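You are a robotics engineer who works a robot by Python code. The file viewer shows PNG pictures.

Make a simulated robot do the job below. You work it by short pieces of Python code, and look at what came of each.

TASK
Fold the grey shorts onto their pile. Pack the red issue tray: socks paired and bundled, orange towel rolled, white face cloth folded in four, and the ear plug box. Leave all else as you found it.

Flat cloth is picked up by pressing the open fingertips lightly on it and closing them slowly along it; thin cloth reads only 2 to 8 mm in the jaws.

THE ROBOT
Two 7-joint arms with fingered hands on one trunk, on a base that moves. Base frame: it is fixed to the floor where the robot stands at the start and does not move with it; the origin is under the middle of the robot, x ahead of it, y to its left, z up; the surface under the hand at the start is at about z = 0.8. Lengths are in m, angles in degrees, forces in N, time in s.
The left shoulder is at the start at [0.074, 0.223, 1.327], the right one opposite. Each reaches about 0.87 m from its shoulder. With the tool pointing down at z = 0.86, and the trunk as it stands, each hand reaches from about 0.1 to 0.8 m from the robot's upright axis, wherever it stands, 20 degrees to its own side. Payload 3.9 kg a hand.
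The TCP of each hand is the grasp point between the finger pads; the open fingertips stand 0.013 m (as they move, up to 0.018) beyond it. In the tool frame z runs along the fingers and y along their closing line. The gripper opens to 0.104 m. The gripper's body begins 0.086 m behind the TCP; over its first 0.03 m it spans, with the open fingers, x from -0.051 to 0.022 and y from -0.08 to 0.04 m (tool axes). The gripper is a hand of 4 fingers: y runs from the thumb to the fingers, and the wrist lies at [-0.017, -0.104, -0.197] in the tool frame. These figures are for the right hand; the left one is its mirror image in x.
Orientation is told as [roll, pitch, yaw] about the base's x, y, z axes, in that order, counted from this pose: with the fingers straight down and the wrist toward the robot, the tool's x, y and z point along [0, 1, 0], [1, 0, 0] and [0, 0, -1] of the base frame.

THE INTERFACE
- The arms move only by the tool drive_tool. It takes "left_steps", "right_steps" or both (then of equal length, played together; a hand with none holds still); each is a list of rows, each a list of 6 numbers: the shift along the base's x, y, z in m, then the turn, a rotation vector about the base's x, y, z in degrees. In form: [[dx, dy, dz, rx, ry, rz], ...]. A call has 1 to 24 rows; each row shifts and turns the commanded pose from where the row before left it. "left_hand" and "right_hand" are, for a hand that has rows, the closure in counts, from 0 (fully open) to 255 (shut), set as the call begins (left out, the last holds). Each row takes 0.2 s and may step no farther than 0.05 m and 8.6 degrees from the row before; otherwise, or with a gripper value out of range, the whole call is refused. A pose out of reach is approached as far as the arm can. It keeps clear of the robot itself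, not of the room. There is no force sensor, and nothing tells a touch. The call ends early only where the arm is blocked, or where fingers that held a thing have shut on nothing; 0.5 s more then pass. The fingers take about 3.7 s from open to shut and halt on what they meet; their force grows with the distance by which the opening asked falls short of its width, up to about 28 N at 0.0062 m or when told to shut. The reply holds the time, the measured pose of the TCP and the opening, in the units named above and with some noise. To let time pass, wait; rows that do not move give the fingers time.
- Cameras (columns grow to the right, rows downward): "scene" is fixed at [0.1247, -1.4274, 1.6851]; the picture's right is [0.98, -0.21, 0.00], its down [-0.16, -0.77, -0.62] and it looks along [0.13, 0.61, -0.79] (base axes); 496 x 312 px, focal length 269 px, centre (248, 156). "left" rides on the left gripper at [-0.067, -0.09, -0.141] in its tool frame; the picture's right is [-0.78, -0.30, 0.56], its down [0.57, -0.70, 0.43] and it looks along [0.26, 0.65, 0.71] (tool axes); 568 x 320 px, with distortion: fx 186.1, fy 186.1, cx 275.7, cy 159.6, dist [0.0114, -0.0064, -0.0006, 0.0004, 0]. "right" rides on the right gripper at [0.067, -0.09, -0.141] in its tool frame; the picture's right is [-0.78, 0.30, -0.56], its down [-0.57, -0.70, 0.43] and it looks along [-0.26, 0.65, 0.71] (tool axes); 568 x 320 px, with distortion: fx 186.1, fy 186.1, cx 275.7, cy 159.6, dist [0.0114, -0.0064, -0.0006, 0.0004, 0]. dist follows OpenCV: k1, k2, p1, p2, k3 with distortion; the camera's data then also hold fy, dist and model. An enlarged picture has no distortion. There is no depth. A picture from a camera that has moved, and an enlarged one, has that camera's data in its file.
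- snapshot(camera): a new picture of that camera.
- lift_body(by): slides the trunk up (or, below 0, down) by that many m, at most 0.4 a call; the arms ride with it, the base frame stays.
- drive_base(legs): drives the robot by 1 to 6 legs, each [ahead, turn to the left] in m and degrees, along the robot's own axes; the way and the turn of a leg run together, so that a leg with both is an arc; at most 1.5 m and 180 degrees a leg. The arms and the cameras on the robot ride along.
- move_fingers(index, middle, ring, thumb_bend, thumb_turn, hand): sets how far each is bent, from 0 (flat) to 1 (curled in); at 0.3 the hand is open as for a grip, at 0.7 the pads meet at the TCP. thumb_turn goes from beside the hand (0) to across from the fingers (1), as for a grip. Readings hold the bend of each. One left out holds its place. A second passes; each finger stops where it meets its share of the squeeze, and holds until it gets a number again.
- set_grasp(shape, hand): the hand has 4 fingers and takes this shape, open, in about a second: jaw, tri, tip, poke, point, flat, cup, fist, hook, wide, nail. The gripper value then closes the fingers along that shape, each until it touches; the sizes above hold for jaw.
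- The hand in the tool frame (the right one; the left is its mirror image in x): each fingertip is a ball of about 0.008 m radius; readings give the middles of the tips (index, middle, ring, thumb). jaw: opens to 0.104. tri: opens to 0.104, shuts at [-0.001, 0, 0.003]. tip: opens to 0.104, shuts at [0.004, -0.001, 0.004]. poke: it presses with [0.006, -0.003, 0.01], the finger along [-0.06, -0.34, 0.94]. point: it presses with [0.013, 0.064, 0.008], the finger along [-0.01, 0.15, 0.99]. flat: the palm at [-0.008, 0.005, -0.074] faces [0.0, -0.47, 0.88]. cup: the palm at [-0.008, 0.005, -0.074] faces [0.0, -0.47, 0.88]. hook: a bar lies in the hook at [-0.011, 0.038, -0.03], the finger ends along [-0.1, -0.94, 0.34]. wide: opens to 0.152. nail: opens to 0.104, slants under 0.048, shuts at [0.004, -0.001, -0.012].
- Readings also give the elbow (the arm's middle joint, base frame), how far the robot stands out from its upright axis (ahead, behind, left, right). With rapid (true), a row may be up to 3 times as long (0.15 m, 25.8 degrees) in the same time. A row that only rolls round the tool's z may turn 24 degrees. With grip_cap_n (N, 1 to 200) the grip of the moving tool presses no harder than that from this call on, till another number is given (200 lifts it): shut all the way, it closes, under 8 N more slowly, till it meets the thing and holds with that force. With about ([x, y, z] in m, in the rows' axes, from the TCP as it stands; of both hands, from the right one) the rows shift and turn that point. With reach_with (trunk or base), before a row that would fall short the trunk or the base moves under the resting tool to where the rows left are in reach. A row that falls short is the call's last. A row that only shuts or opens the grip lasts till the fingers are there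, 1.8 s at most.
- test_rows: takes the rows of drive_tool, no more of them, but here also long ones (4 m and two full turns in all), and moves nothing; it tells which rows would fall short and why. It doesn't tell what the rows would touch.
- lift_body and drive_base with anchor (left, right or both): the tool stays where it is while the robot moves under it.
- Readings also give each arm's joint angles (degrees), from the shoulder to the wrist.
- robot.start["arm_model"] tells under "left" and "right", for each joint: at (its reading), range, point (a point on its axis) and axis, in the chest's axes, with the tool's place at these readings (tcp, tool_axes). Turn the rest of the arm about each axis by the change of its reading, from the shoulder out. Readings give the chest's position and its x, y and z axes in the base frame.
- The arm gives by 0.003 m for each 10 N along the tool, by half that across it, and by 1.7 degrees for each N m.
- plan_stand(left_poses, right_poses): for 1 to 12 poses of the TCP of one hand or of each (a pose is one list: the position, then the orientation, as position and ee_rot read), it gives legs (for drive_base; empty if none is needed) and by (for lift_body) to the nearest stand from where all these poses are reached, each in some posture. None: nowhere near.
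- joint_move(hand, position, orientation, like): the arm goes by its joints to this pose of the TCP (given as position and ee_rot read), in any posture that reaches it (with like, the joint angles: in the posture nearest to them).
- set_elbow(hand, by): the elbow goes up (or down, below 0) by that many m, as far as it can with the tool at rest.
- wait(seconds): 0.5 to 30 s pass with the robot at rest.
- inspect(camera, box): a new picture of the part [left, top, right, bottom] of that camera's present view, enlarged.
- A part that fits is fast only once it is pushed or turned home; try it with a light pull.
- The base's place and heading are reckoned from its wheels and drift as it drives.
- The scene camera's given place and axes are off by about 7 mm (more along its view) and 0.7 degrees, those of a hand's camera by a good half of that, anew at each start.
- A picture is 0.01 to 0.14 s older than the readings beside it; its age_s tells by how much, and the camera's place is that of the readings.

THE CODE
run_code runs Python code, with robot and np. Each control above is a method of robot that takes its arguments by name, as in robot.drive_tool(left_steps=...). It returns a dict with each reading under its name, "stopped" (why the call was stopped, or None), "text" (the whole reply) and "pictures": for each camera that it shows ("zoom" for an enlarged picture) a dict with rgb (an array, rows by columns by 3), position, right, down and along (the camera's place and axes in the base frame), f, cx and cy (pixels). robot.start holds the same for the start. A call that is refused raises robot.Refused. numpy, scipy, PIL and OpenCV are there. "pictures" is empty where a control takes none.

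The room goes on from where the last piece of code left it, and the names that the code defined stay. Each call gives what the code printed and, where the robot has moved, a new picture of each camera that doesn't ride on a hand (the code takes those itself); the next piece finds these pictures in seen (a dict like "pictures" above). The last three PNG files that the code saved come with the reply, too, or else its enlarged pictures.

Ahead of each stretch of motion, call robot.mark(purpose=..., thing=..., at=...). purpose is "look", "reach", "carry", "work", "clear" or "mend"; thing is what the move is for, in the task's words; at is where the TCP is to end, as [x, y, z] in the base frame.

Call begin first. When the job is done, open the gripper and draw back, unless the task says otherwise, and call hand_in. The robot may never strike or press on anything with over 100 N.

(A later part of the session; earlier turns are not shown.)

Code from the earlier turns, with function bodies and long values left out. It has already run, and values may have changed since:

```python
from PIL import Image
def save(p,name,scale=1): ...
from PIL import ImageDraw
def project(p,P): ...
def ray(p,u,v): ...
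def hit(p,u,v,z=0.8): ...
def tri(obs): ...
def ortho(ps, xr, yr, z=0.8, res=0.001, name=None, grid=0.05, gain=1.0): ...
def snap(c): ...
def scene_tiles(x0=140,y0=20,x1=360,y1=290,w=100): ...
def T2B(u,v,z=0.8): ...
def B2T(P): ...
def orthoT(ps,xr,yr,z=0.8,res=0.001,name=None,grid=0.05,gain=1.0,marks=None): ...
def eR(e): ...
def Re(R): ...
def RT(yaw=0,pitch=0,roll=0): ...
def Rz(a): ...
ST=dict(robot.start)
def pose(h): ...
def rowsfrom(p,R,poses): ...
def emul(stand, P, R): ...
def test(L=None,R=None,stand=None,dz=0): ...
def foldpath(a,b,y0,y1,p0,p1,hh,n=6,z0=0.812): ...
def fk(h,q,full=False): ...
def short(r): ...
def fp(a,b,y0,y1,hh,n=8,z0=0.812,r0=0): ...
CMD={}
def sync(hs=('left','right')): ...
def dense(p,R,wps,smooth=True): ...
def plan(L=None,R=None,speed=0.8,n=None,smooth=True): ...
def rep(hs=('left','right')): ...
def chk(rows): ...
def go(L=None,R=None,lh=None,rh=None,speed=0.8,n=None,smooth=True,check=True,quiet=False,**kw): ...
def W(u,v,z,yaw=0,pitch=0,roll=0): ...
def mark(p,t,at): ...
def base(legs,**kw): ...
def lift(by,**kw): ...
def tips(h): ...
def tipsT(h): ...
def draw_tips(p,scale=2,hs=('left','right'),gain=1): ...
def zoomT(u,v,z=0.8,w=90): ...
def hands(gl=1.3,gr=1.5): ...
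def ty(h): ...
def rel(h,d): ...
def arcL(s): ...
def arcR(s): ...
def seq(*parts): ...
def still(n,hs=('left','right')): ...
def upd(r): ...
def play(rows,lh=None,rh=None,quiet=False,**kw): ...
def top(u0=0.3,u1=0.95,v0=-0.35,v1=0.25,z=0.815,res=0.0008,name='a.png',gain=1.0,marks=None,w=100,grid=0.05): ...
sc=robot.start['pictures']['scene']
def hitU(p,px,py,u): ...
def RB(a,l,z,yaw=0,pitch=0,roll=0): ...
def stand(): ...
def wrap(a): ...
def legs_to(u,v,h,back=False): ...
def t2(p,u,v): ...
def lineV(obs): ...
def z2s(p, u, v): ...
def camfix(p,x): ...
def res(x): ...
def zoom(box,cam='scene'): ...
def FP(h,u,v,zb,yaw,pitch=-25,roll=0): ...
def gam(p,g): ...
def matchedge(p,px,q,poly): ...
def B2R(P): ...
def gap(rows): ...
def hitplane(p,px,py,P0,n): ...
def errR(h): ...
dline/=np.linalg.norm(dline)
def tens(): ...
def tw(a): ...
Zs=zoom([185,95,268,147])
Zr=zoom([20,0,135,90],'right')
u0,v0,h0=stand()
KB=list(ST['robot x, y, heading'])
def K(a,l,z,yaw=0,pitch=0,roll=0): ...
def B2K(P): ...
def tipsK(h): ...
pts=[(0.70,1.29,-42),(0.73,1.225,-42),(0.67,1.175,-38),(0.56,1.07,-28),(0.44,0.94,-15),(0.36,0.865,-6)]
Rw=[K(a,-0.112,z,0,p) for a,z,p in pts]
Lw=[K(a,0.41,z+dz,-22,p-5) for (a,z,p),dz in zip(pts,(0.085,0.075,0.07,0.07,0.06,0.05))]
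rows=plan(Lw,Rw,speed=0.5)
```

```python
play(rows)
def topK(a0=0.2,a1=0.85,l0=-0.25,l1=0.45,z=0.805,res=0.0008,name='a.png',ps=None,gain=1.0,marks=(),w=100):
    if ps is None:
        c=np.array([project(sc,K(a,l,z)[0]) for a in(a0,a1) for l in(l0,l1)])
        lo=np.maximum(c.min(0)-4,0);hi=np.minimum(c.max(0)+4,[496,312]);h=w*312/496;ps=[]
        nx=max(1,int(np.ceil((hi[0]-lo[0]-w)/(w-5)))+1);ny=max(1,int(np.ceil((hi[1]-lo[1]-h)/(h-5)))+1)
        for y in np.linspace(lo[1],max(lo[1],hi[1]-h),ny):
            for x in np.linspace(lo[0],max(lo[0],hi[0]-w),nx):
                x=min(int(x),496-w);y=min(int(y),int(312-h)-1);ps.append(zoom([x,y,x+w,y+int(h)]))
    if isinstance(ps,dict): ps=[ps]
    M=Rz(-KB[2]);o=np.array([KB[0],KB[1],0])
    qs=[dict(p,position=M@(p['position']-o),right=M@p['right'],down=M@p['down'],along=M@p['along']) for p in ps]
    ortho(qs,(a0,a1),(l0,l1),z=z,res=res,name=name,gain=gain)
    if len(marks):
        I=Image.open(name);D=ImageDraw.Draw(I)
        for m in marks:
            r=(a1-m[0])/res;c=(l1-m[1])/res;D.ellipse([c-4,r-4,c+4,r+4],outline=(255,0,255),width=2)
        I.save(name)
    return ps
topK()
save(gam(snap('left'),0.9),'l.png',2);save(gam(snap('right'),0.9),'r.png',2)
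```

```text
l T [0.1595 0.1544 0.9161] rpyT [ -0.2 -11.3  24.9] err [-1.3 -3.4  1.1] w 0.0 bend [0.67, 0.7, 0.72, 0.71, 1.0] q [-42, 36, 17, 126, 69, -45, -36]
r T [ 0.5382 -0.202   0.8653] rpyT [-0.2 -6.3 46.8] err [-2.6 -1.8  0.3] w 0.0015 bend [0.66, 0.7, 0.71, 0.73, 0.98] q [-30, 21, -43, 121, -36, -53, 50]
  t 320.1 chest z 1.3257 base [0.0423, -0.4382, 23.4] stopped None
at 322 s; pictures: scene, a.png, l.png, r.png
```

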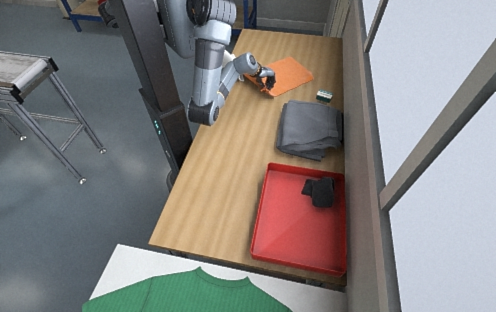

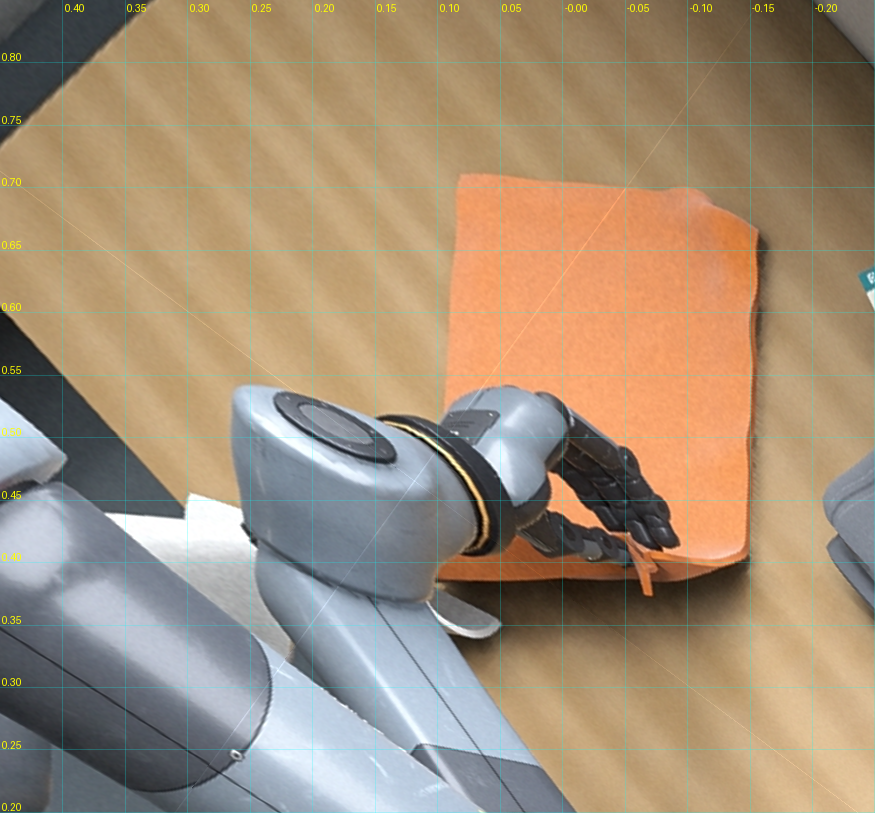

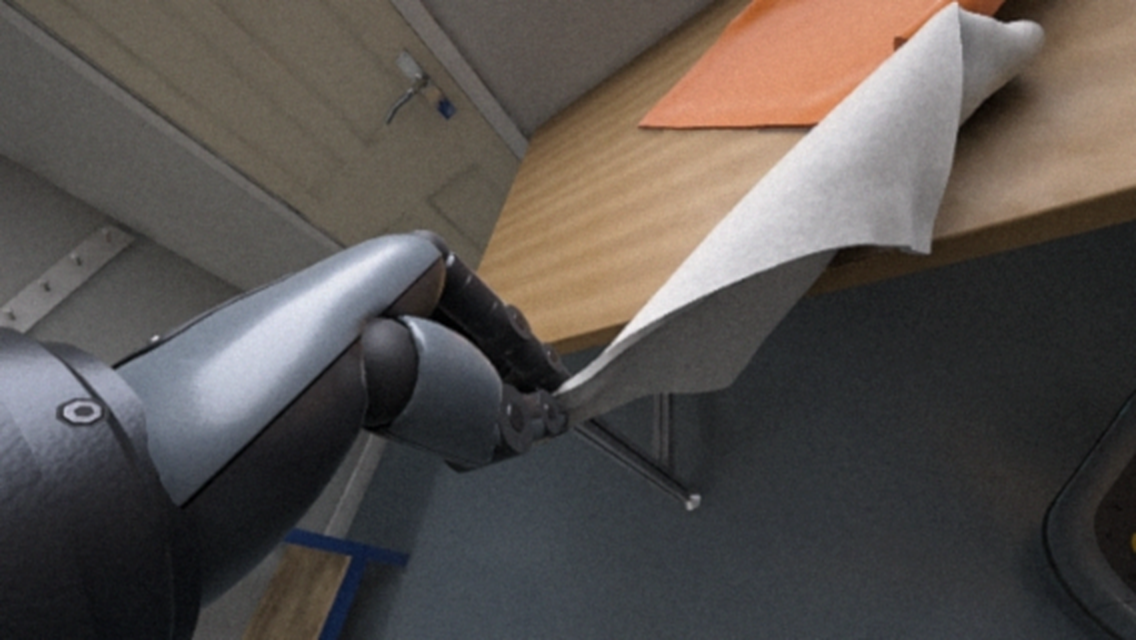

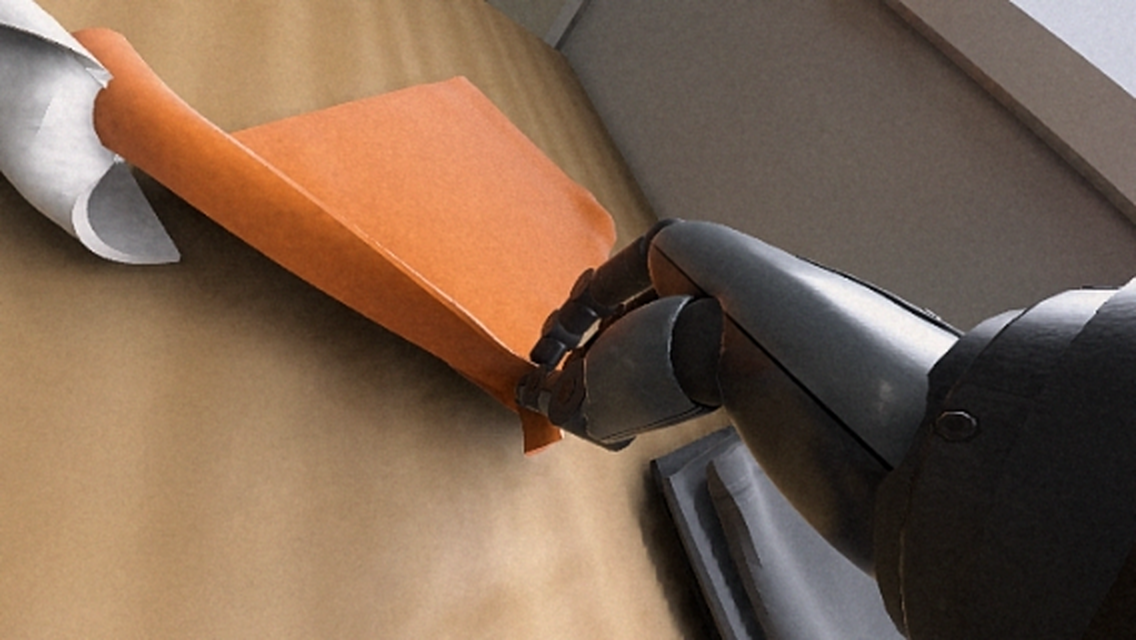

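```python
import inspect as _insp
print(rep())
p = snap('scene')
save(p,'s.png',2)
hands()
topK(0.1,0.9,-0.45,0.55,0.804,name='k.png')
```

```text
l T [0.1595 0.1544 0.9161] rpyT [ -0.2 -11.3  24.9] err [-1.3 -3.4  1.1] w 0.0 bend [0.67, 0.7, 0.72, 0.71, 1.0] q [-42, 36, 17, 126, 69, -45, -36]
r T [ 0.5382 -0.202   0.8653] rpyT [-0.2 -6.3 46.8] err [-2.6 -1.8  0.3] w 0.0015 bend [0.66, 0.7, 0.71, 0.73, 0.98] q [-30, 21, -43, 121, -36, -53, 50]
  t 320.1 chest z 1.3257 base [0.0423, -0.4382, 23.4] stopped None
None
at 322 s; pictures: s.png, h.png, k.png
```

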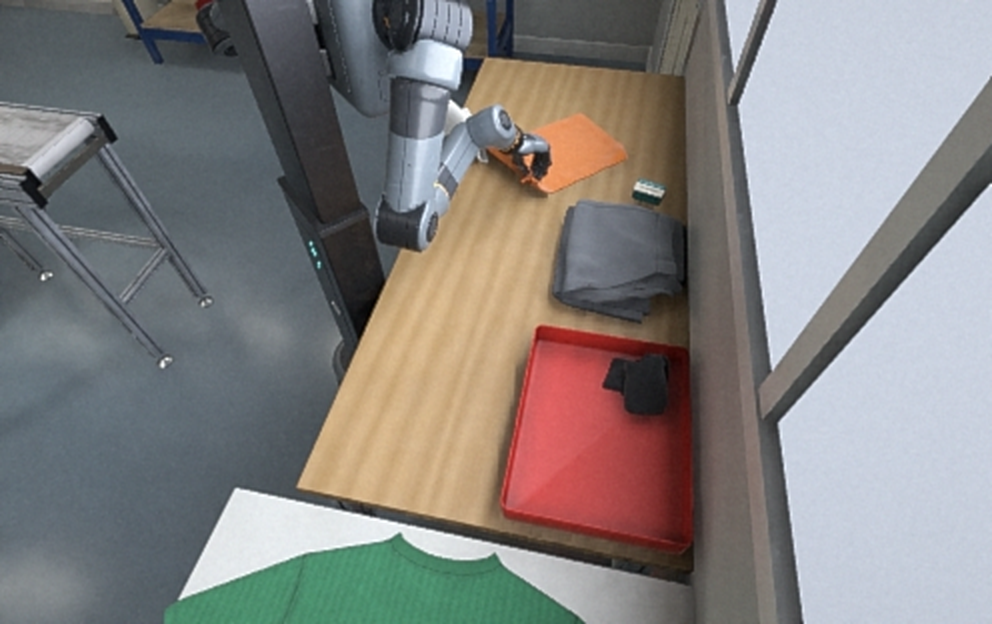

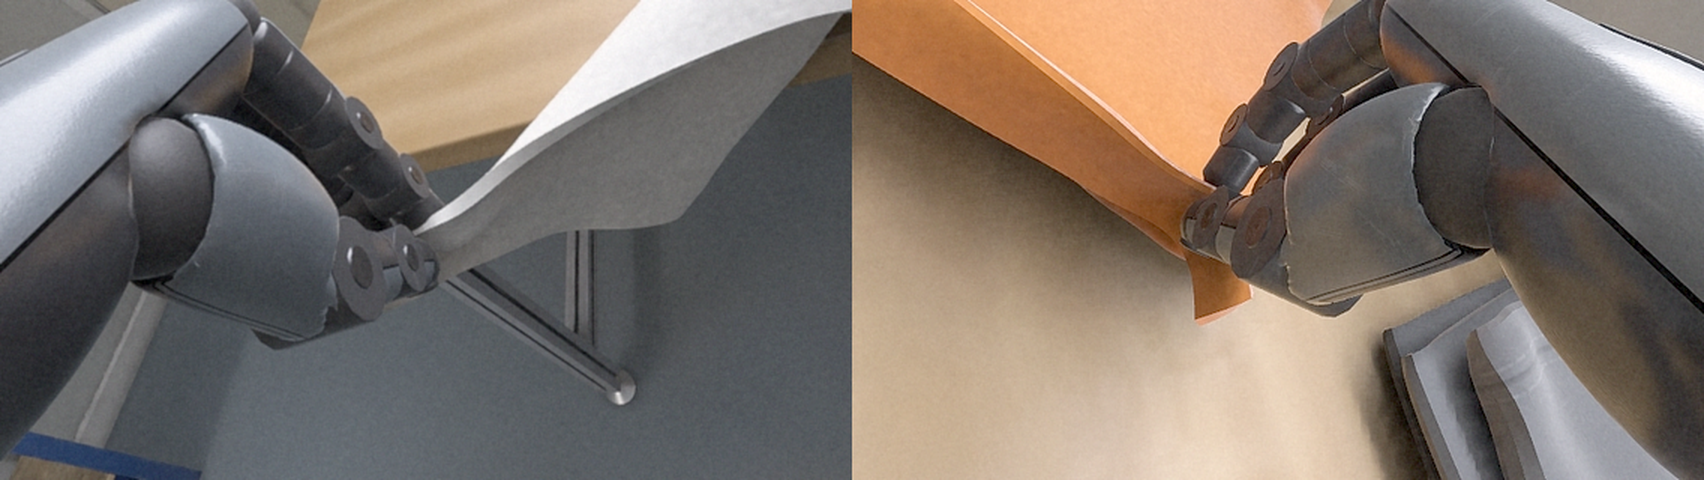

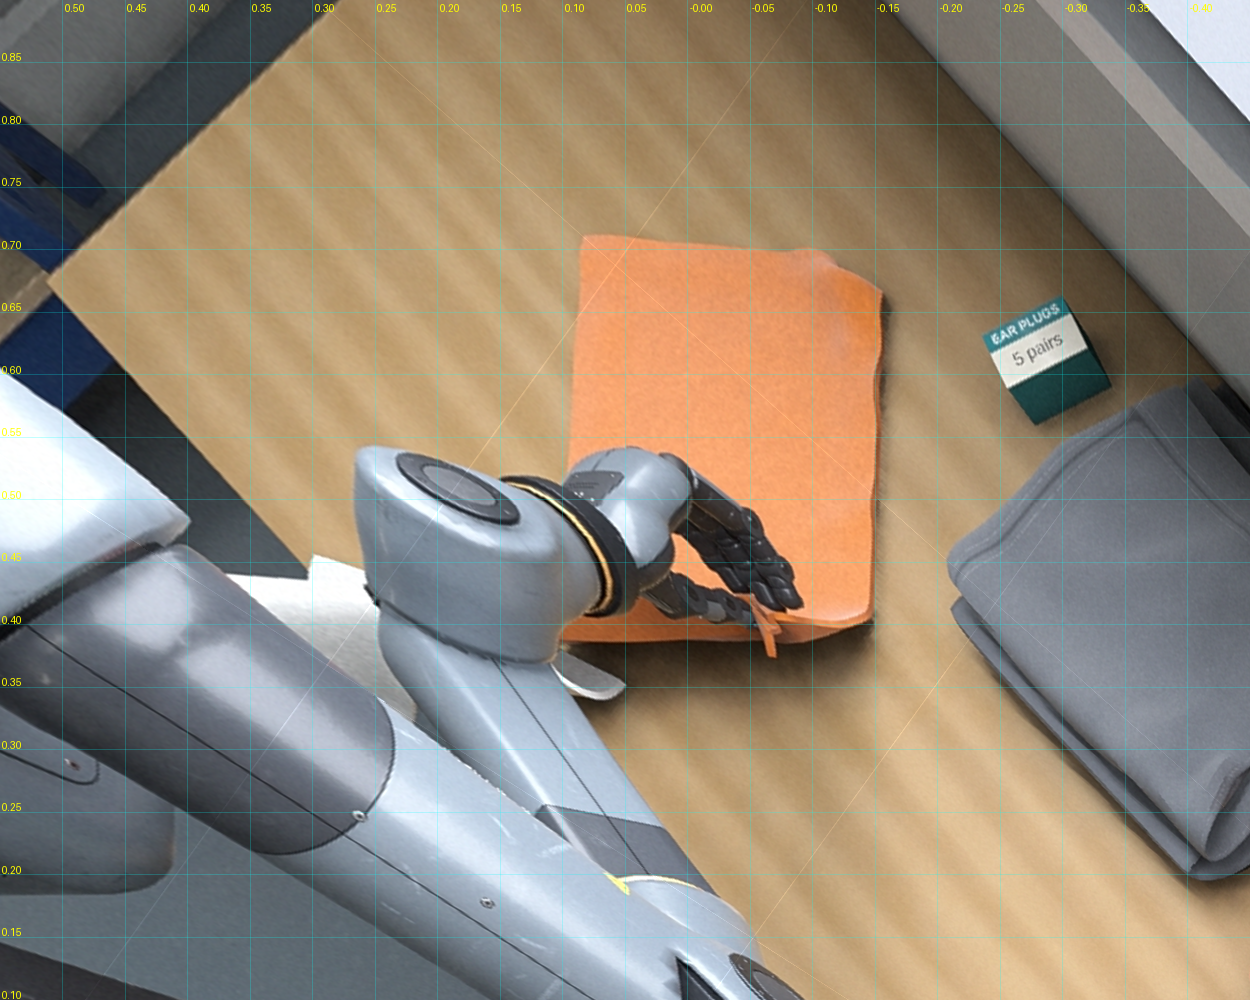

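```python
pr = snap('right'); save(pr,'r.png',2)
z1 = zoom([235,55,315,105]); save(z1,'z1.png',2)
pl = snap('left'); save(pl,'l.png',2)
print(tipsK('right')); print(tipsK('left'))
```

```text
[[ 0.37160228 -0.10339899  0.86457764]
 [ 0.3628233  -0.12242819  0.85964721]
 [ 0.36189192 -0.14141193  0.86473841]
 [ 0.35273001 -0.10442913  0.8633023 ]]
[[0.36043585 0.39970618 0.91290615]
 [0.36554542 0.41672606 0.91263011]
 [0.36746207 0.43600511 0.91505803]
 [0.35045506 0.41307615 0.91217281]]
at 322 s; pictures: r.png, z1.png, l.png
```

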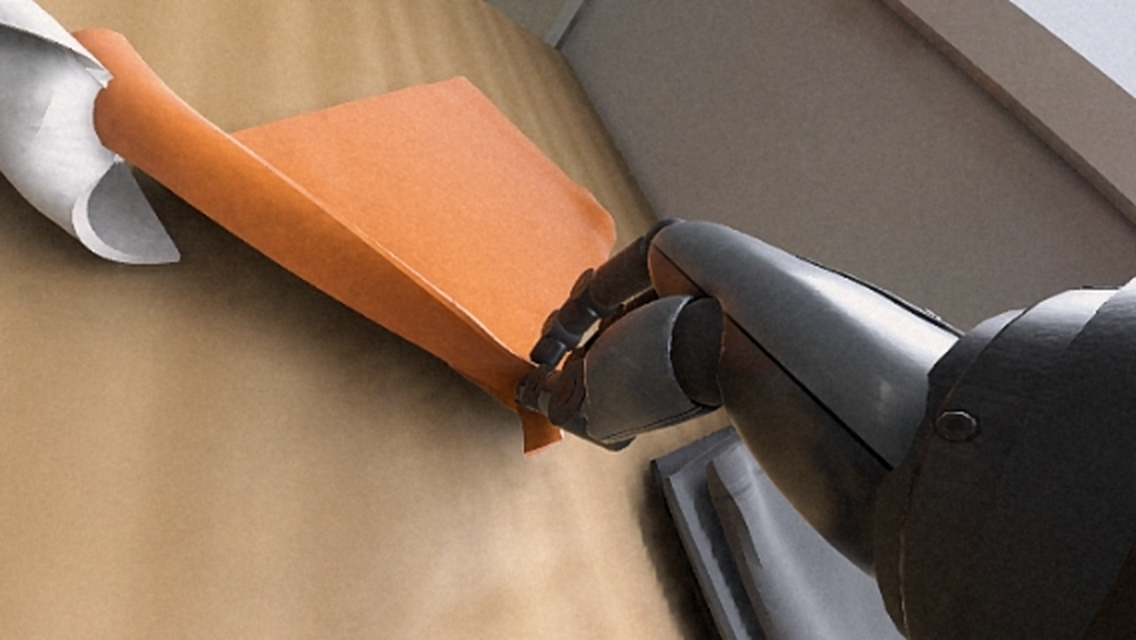

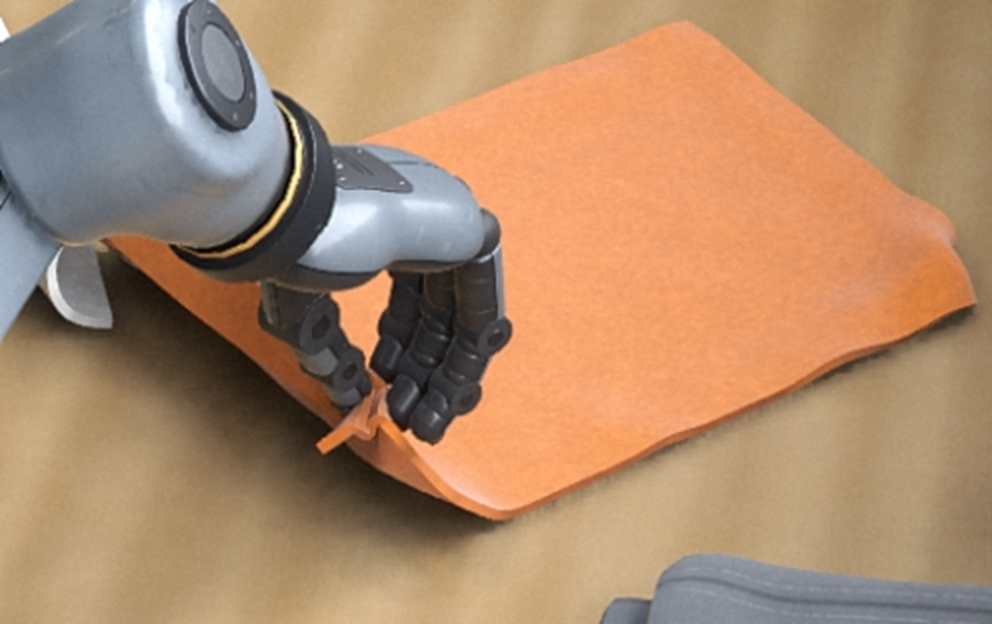

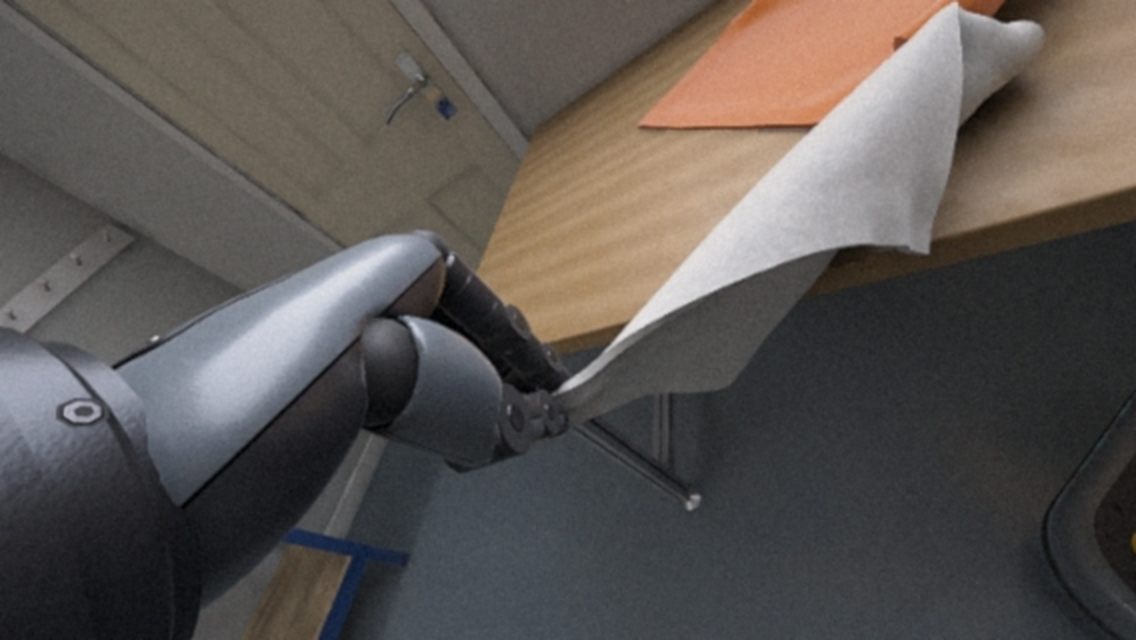

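```python
R1=K(0.322,-0.112,0.848,0,-6); L1=K(0.322,0.41,0.895,-22,-11)
R2=K(0.335,-0.112,0.820,0,-6); L2=K(0.335,0.408,0.868,-22,-11)
mark('work','orange towel',R2)
go(L=[L1,L2],R=[R1,R2],speed=0.35)
pr = snap('right'); save(pr,'r.png',2)
pl = snap('left'); save(pl,'l.png',2)
topK(0.1,0.9,-0.45,0.55,0.804,name='k.png')
```

```text
l T [0.1431 0.1365 0.8689] rpyT [ -0.3 -11.3  24.8] err [-2.1 -1.7  0.9] w 0.0 bend [0.67, 0.7, 0.72, 0.71, 1.0] q [-44, 34, 14, 121, 72, -41, -44]
r T [ 0.5212 -0.2193  0.8239] rpyT [-0.1 -6.4 46.9] err [-2.5 -0.9  3.9] w 0.0015 bend [0.66, 0.7, 0.71, 0.73, 0.98] q [-34, 21, -43, 114, -43, -45, 57]
  t 323.4 chest z 1.3251 base [0.0423, -0.4382, 23.4] stopped None
at 324 s; pictures: scene, r.png, l.png, k.png
```

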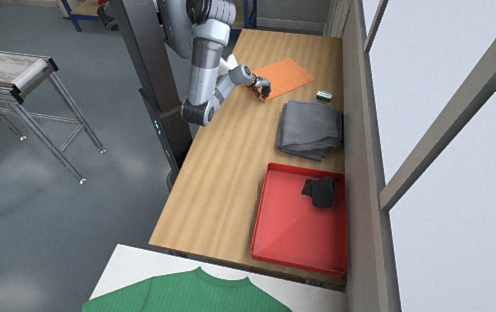

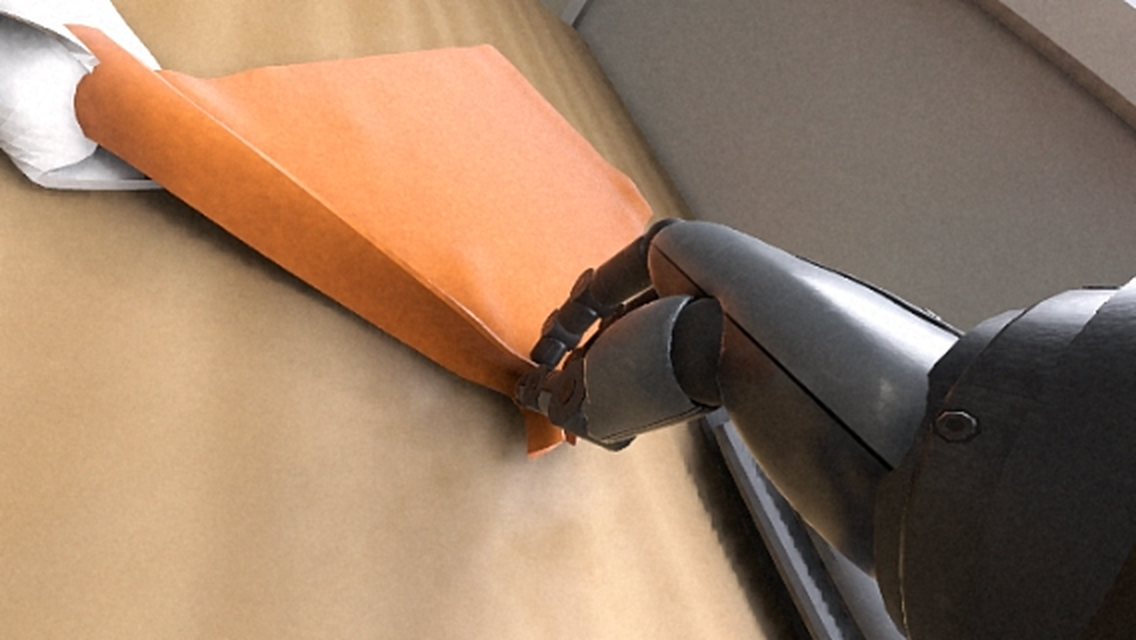

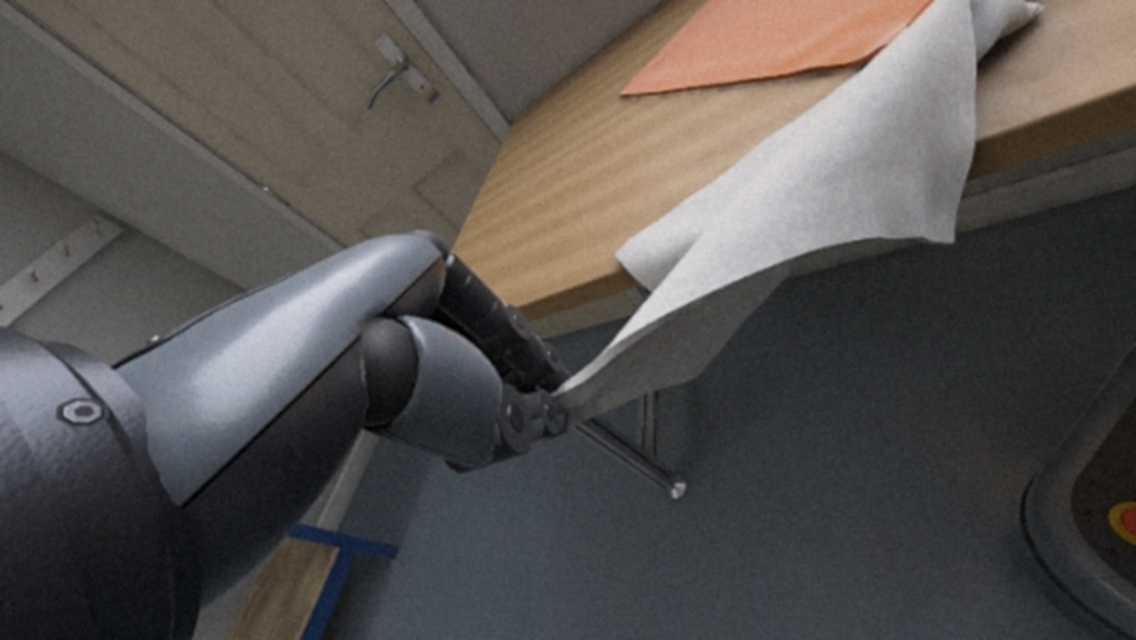

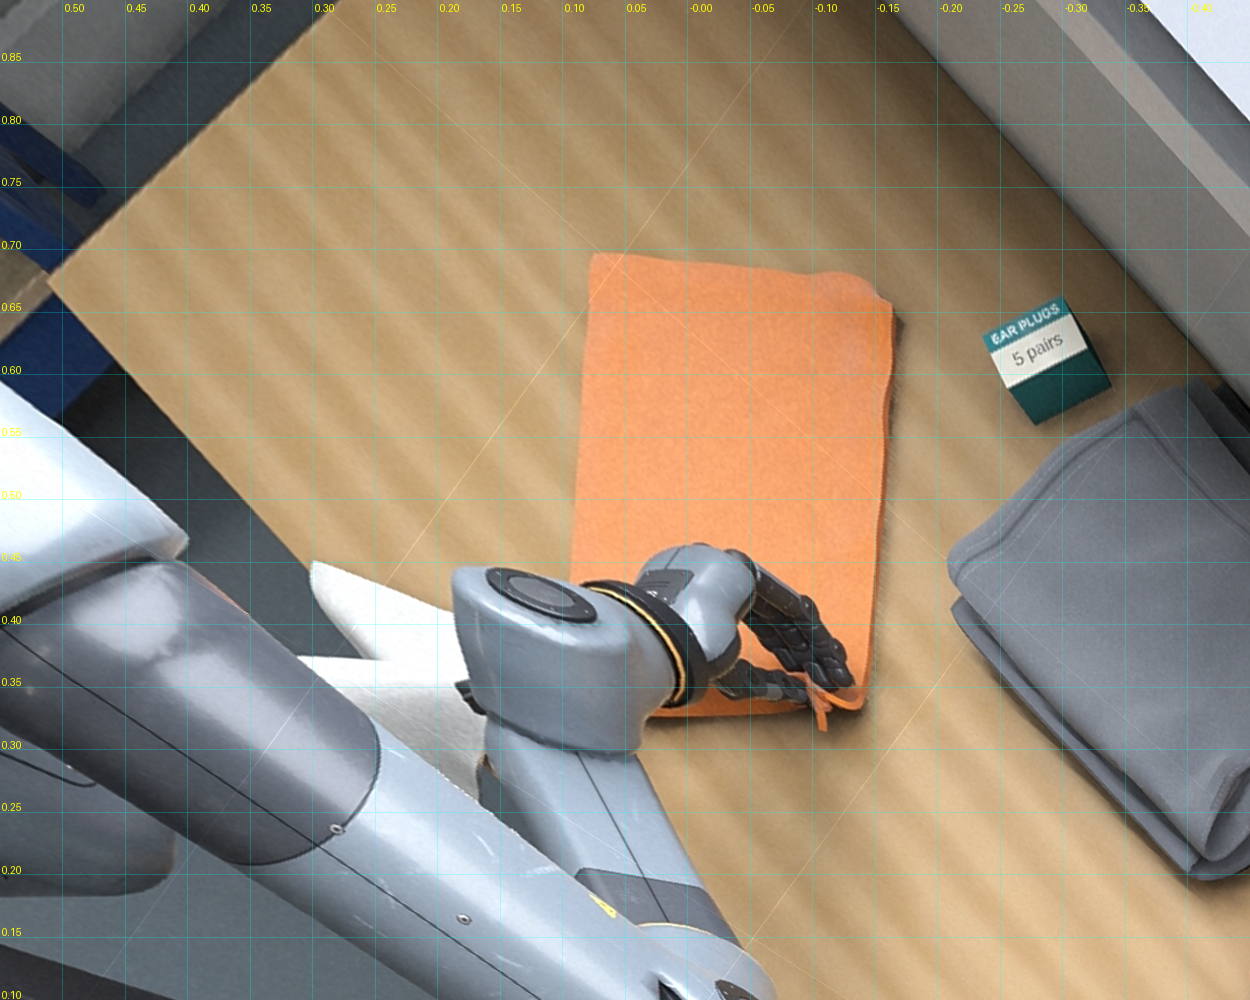

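```python
Ls=[K(0.385,0.345,0.965,-28,-11),K(0.49,0.265,0.965,-36,-11),K(0.56,0.225,0.885,-40,-11)]
mark('carry','white face cloth',Ls[-1])
go(L=Ls,speed=0.6)
pr = snap('right'); save(pr,'r.png',2)
pl = snap('left'); save(pl,'l.png',2)
topK(0.1,0.9,-0.45,0.55,0.804,name='k.png')
```

```text
l T [0.4305 0.1741 0.8862] rpyT [ -0.2 -11.1   6.5] err [-2.2 -2.4  1.2] w 0.0 bend [0.67, 0.7, 0.72, 0.71, 1.0] q [3, 35, -16, 102, 54, -48, -26]
  t 327.4 chest z 1.3256 base [0.0423, -0.4382, 23.4] stopped None
at 328 s; pictures: scene, r.png, l.png, k.png
```

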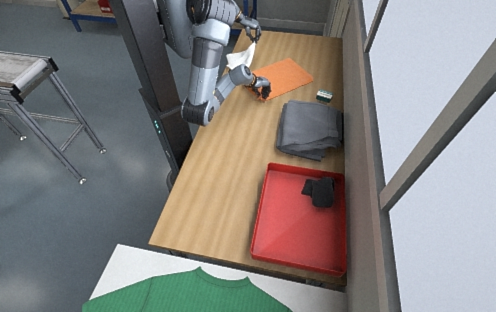

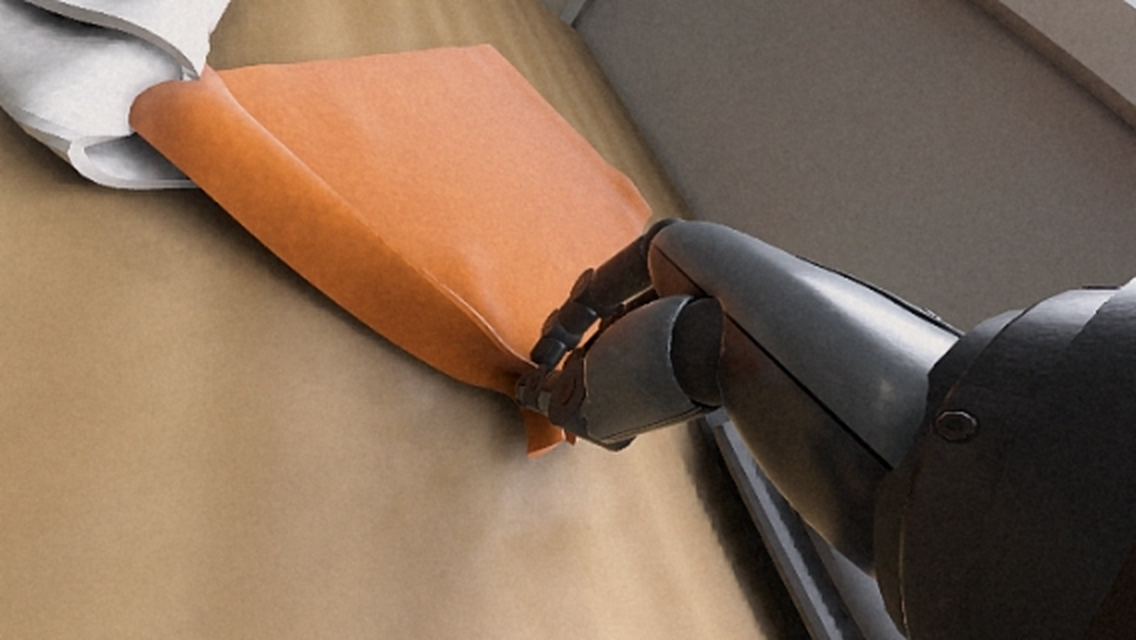

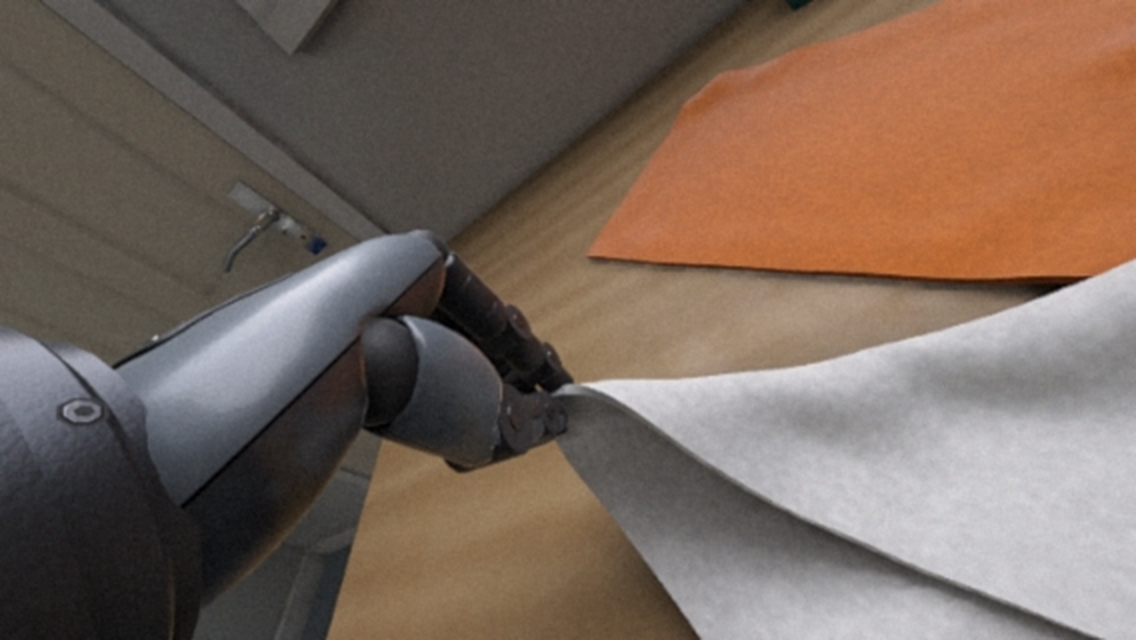

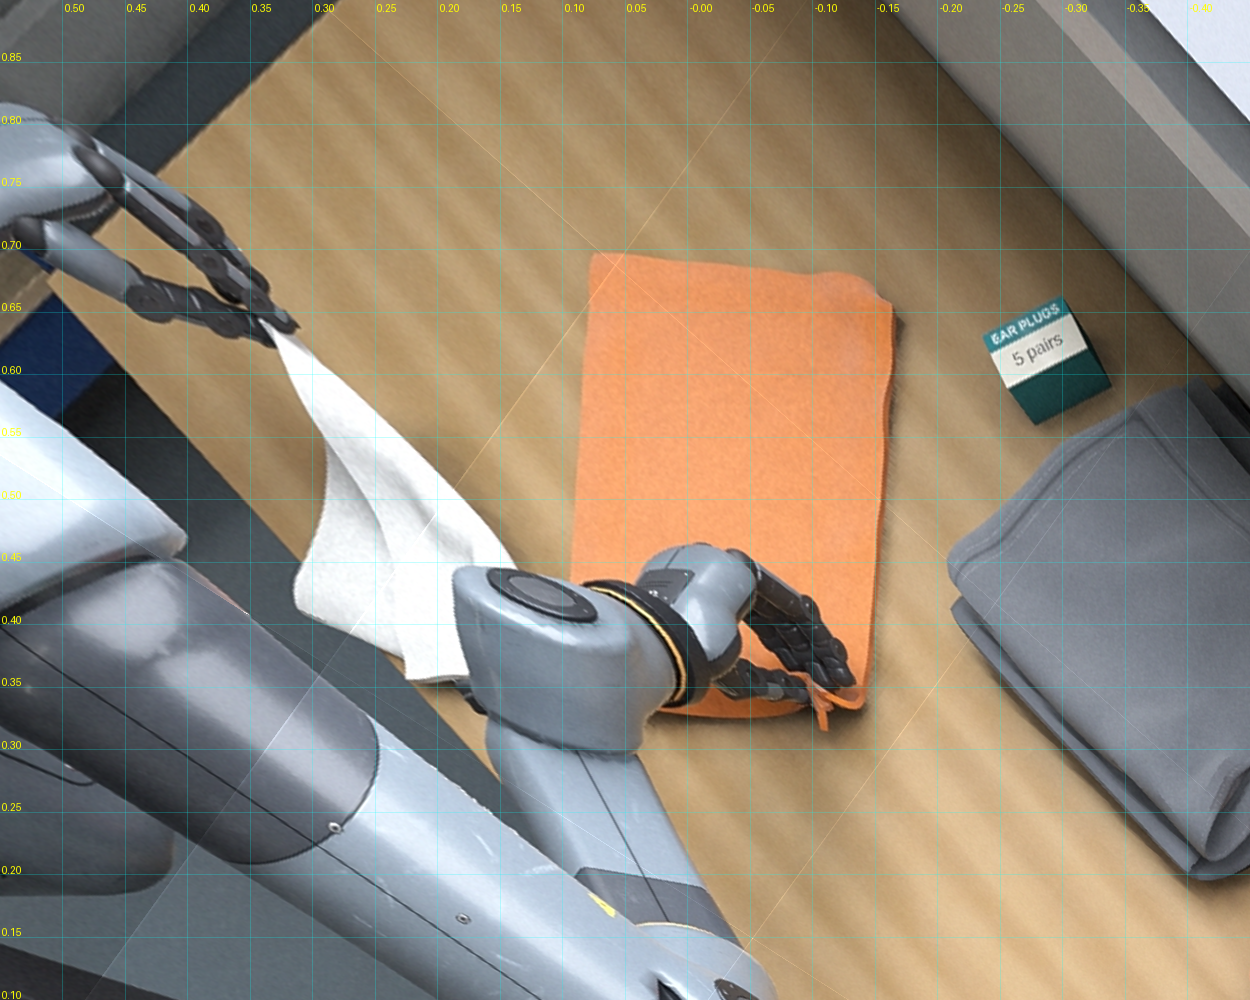

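```python
z1 = zoom([0,0,170,110],'right'); save(z1,'z1.png',2)
```

```text
at 328 s; pictures: z1.png
```

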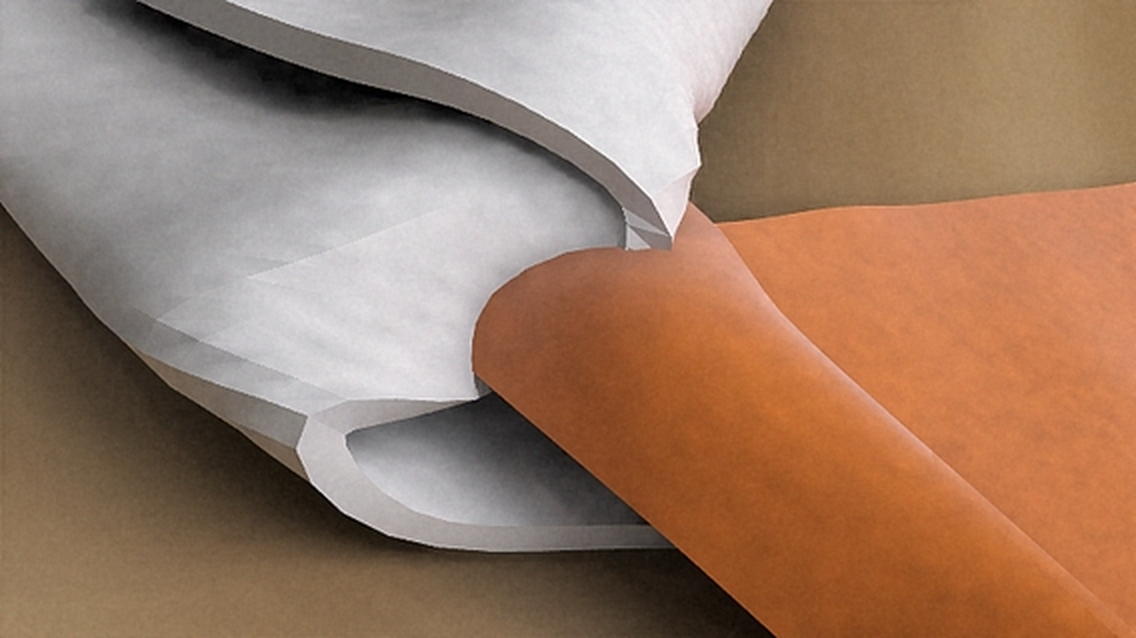

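```python
L1=K(0.582,0.215,0.832,-40,-11)
mark('carry','white face cloth',L1)
go(L=[L1],speed=0.5,quiet=True)
L2=K(0.588,0.21,0.84,-38,-11); R2=K(0.335,-0.112,0.830,0,-6)
mark('clear','orange towel',R2)
go(L=[L2],R=[R2],lh=125,rh=125,n=8,quiet=True)
L3=[K(0.595,0.20,0.89,-32,-10),K(0.62,0.085,0.93,-14,-5)]
R3=[K(0.345,-0.115,0.885,2,-6),K(0.60,-0.145,0.93,10,-5)]
mark('reach','orange towel',R3[-1])
go(L=L3,R=R3,speed=0.8)
pr = snap('right'); save(pr,'r.png',2)
pl = snap('left'); save(pl,'l.png',2)
topK(0.1,0.9,-0.45,0.55,0.804,name='k.png')
```

```text
l T [0.5739 0.1227 0.9302] rpyT [ 0.2 -5.1 32.8] err [-1.9 -1.4  0.2] w 0.0521 bend [0.5, 0.5, 0.5, 0.52, 1.0] q [17, 13, -29, 93, 4, -62, 24]
r T [ 0.7274 -0.0489  0.9297] rpyT [ 0.  -5.1 56.8] err [-2.  -0.7 -0.3] w 0.0536 bend [0.49, 0.5, 0.5, 0.49, 1.0] q [13, 22, -29, 101, 8, -62, 28]
  t 334.2 chest z 1.3255 base [0.0423, -0.4382, 23.4] stopped None
at 334 s; pictures: scene, r.png, l.png, k.png
```

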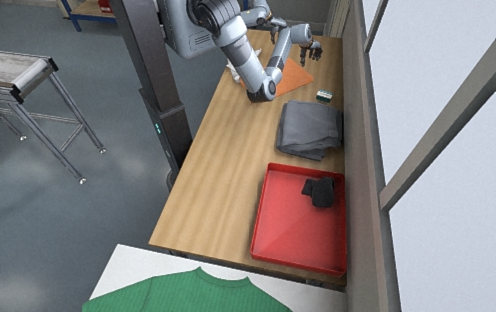

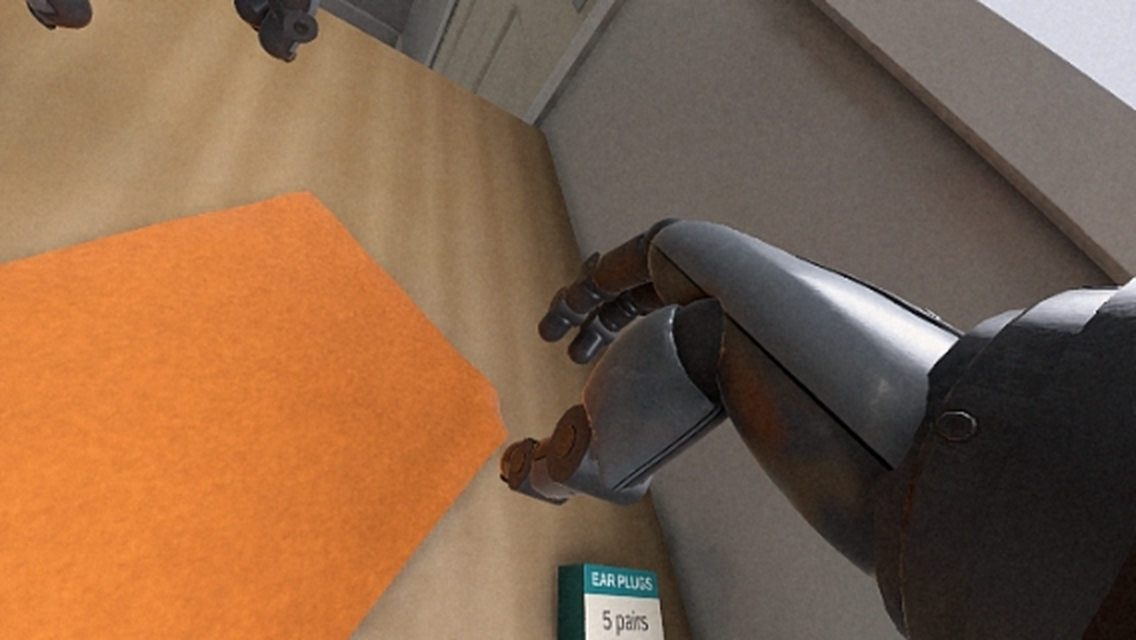

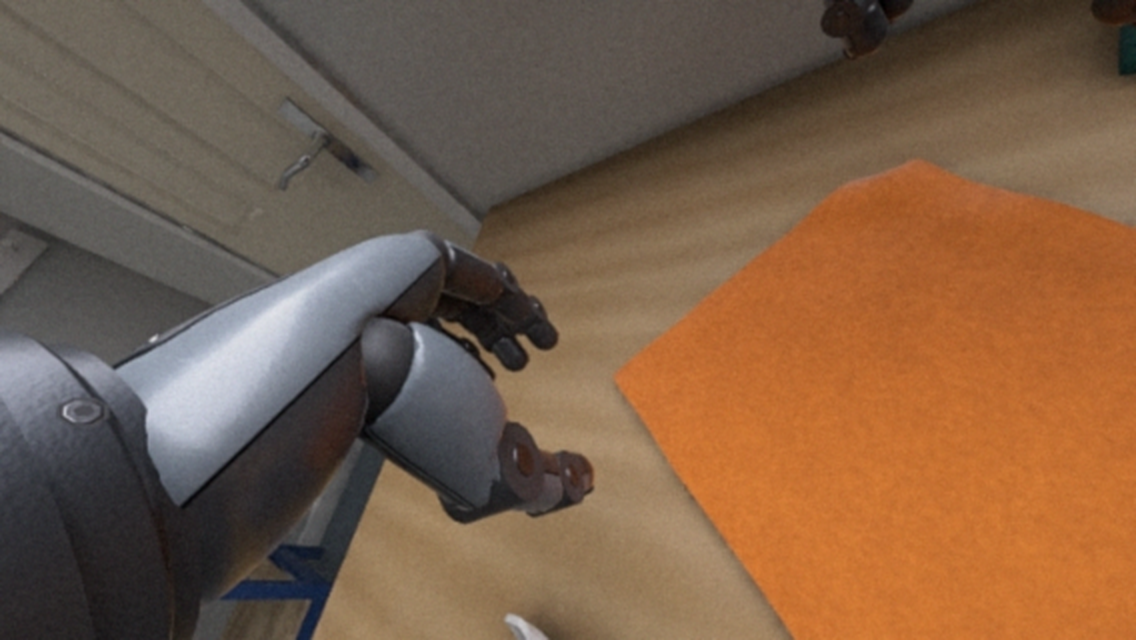

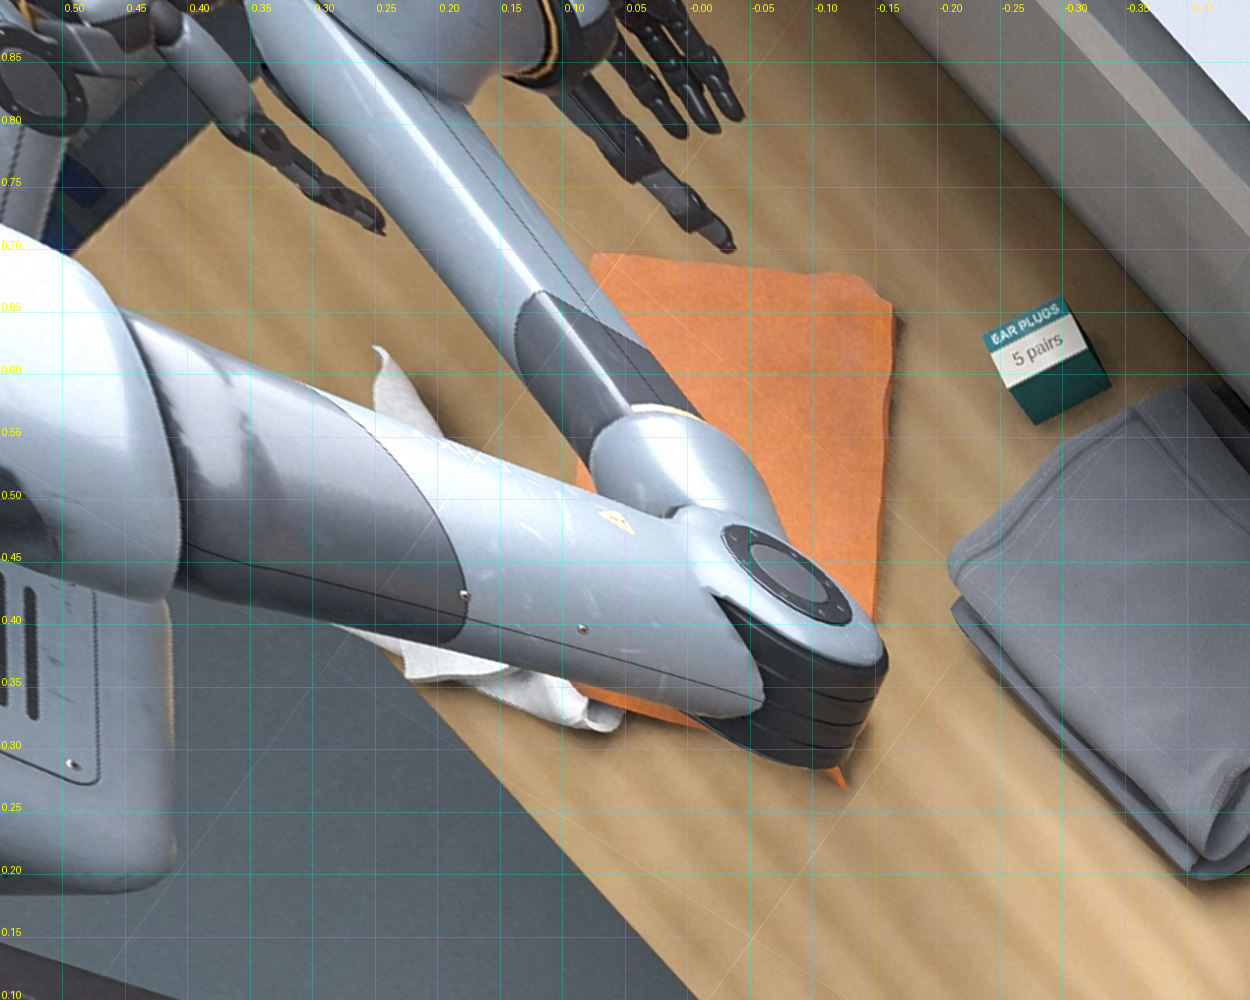

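```python
am=robot.start['arm_model']['right']
try:
    print([j['range'] for j in am['joints']])
except Exception as e:
    print(type(am), am.keys() if hasattr(am,'keys') else am)
topK(0.45,0.80,-0.35,0.2,0.806,res=0.0005,name='a.png',ps=[pr])
topK(0.45,0.80,-0.35,0.2,0.806,res=0.0005,name='b.png',ps=[pl])
z1=zoom([285,62,325,88]); save(z1,'z1.png',2)
for pt in (0,10,20):
    print(pt, short(test(L=[K(0.685,0.045,0.815,-14,pt)],R=[K(0.675,-0.125,0.815,8,pt)])))
```

```text
<class 'dict'> dict_keys(['at', 'range', 'point', 'axis', 'slides', 'tcp', 'tool_axes'])
0 
10 
20 l:1 the arm is stretched 0.016 3.0
at 334 s; pictures: scene, a.png, b.png, z1.png
```

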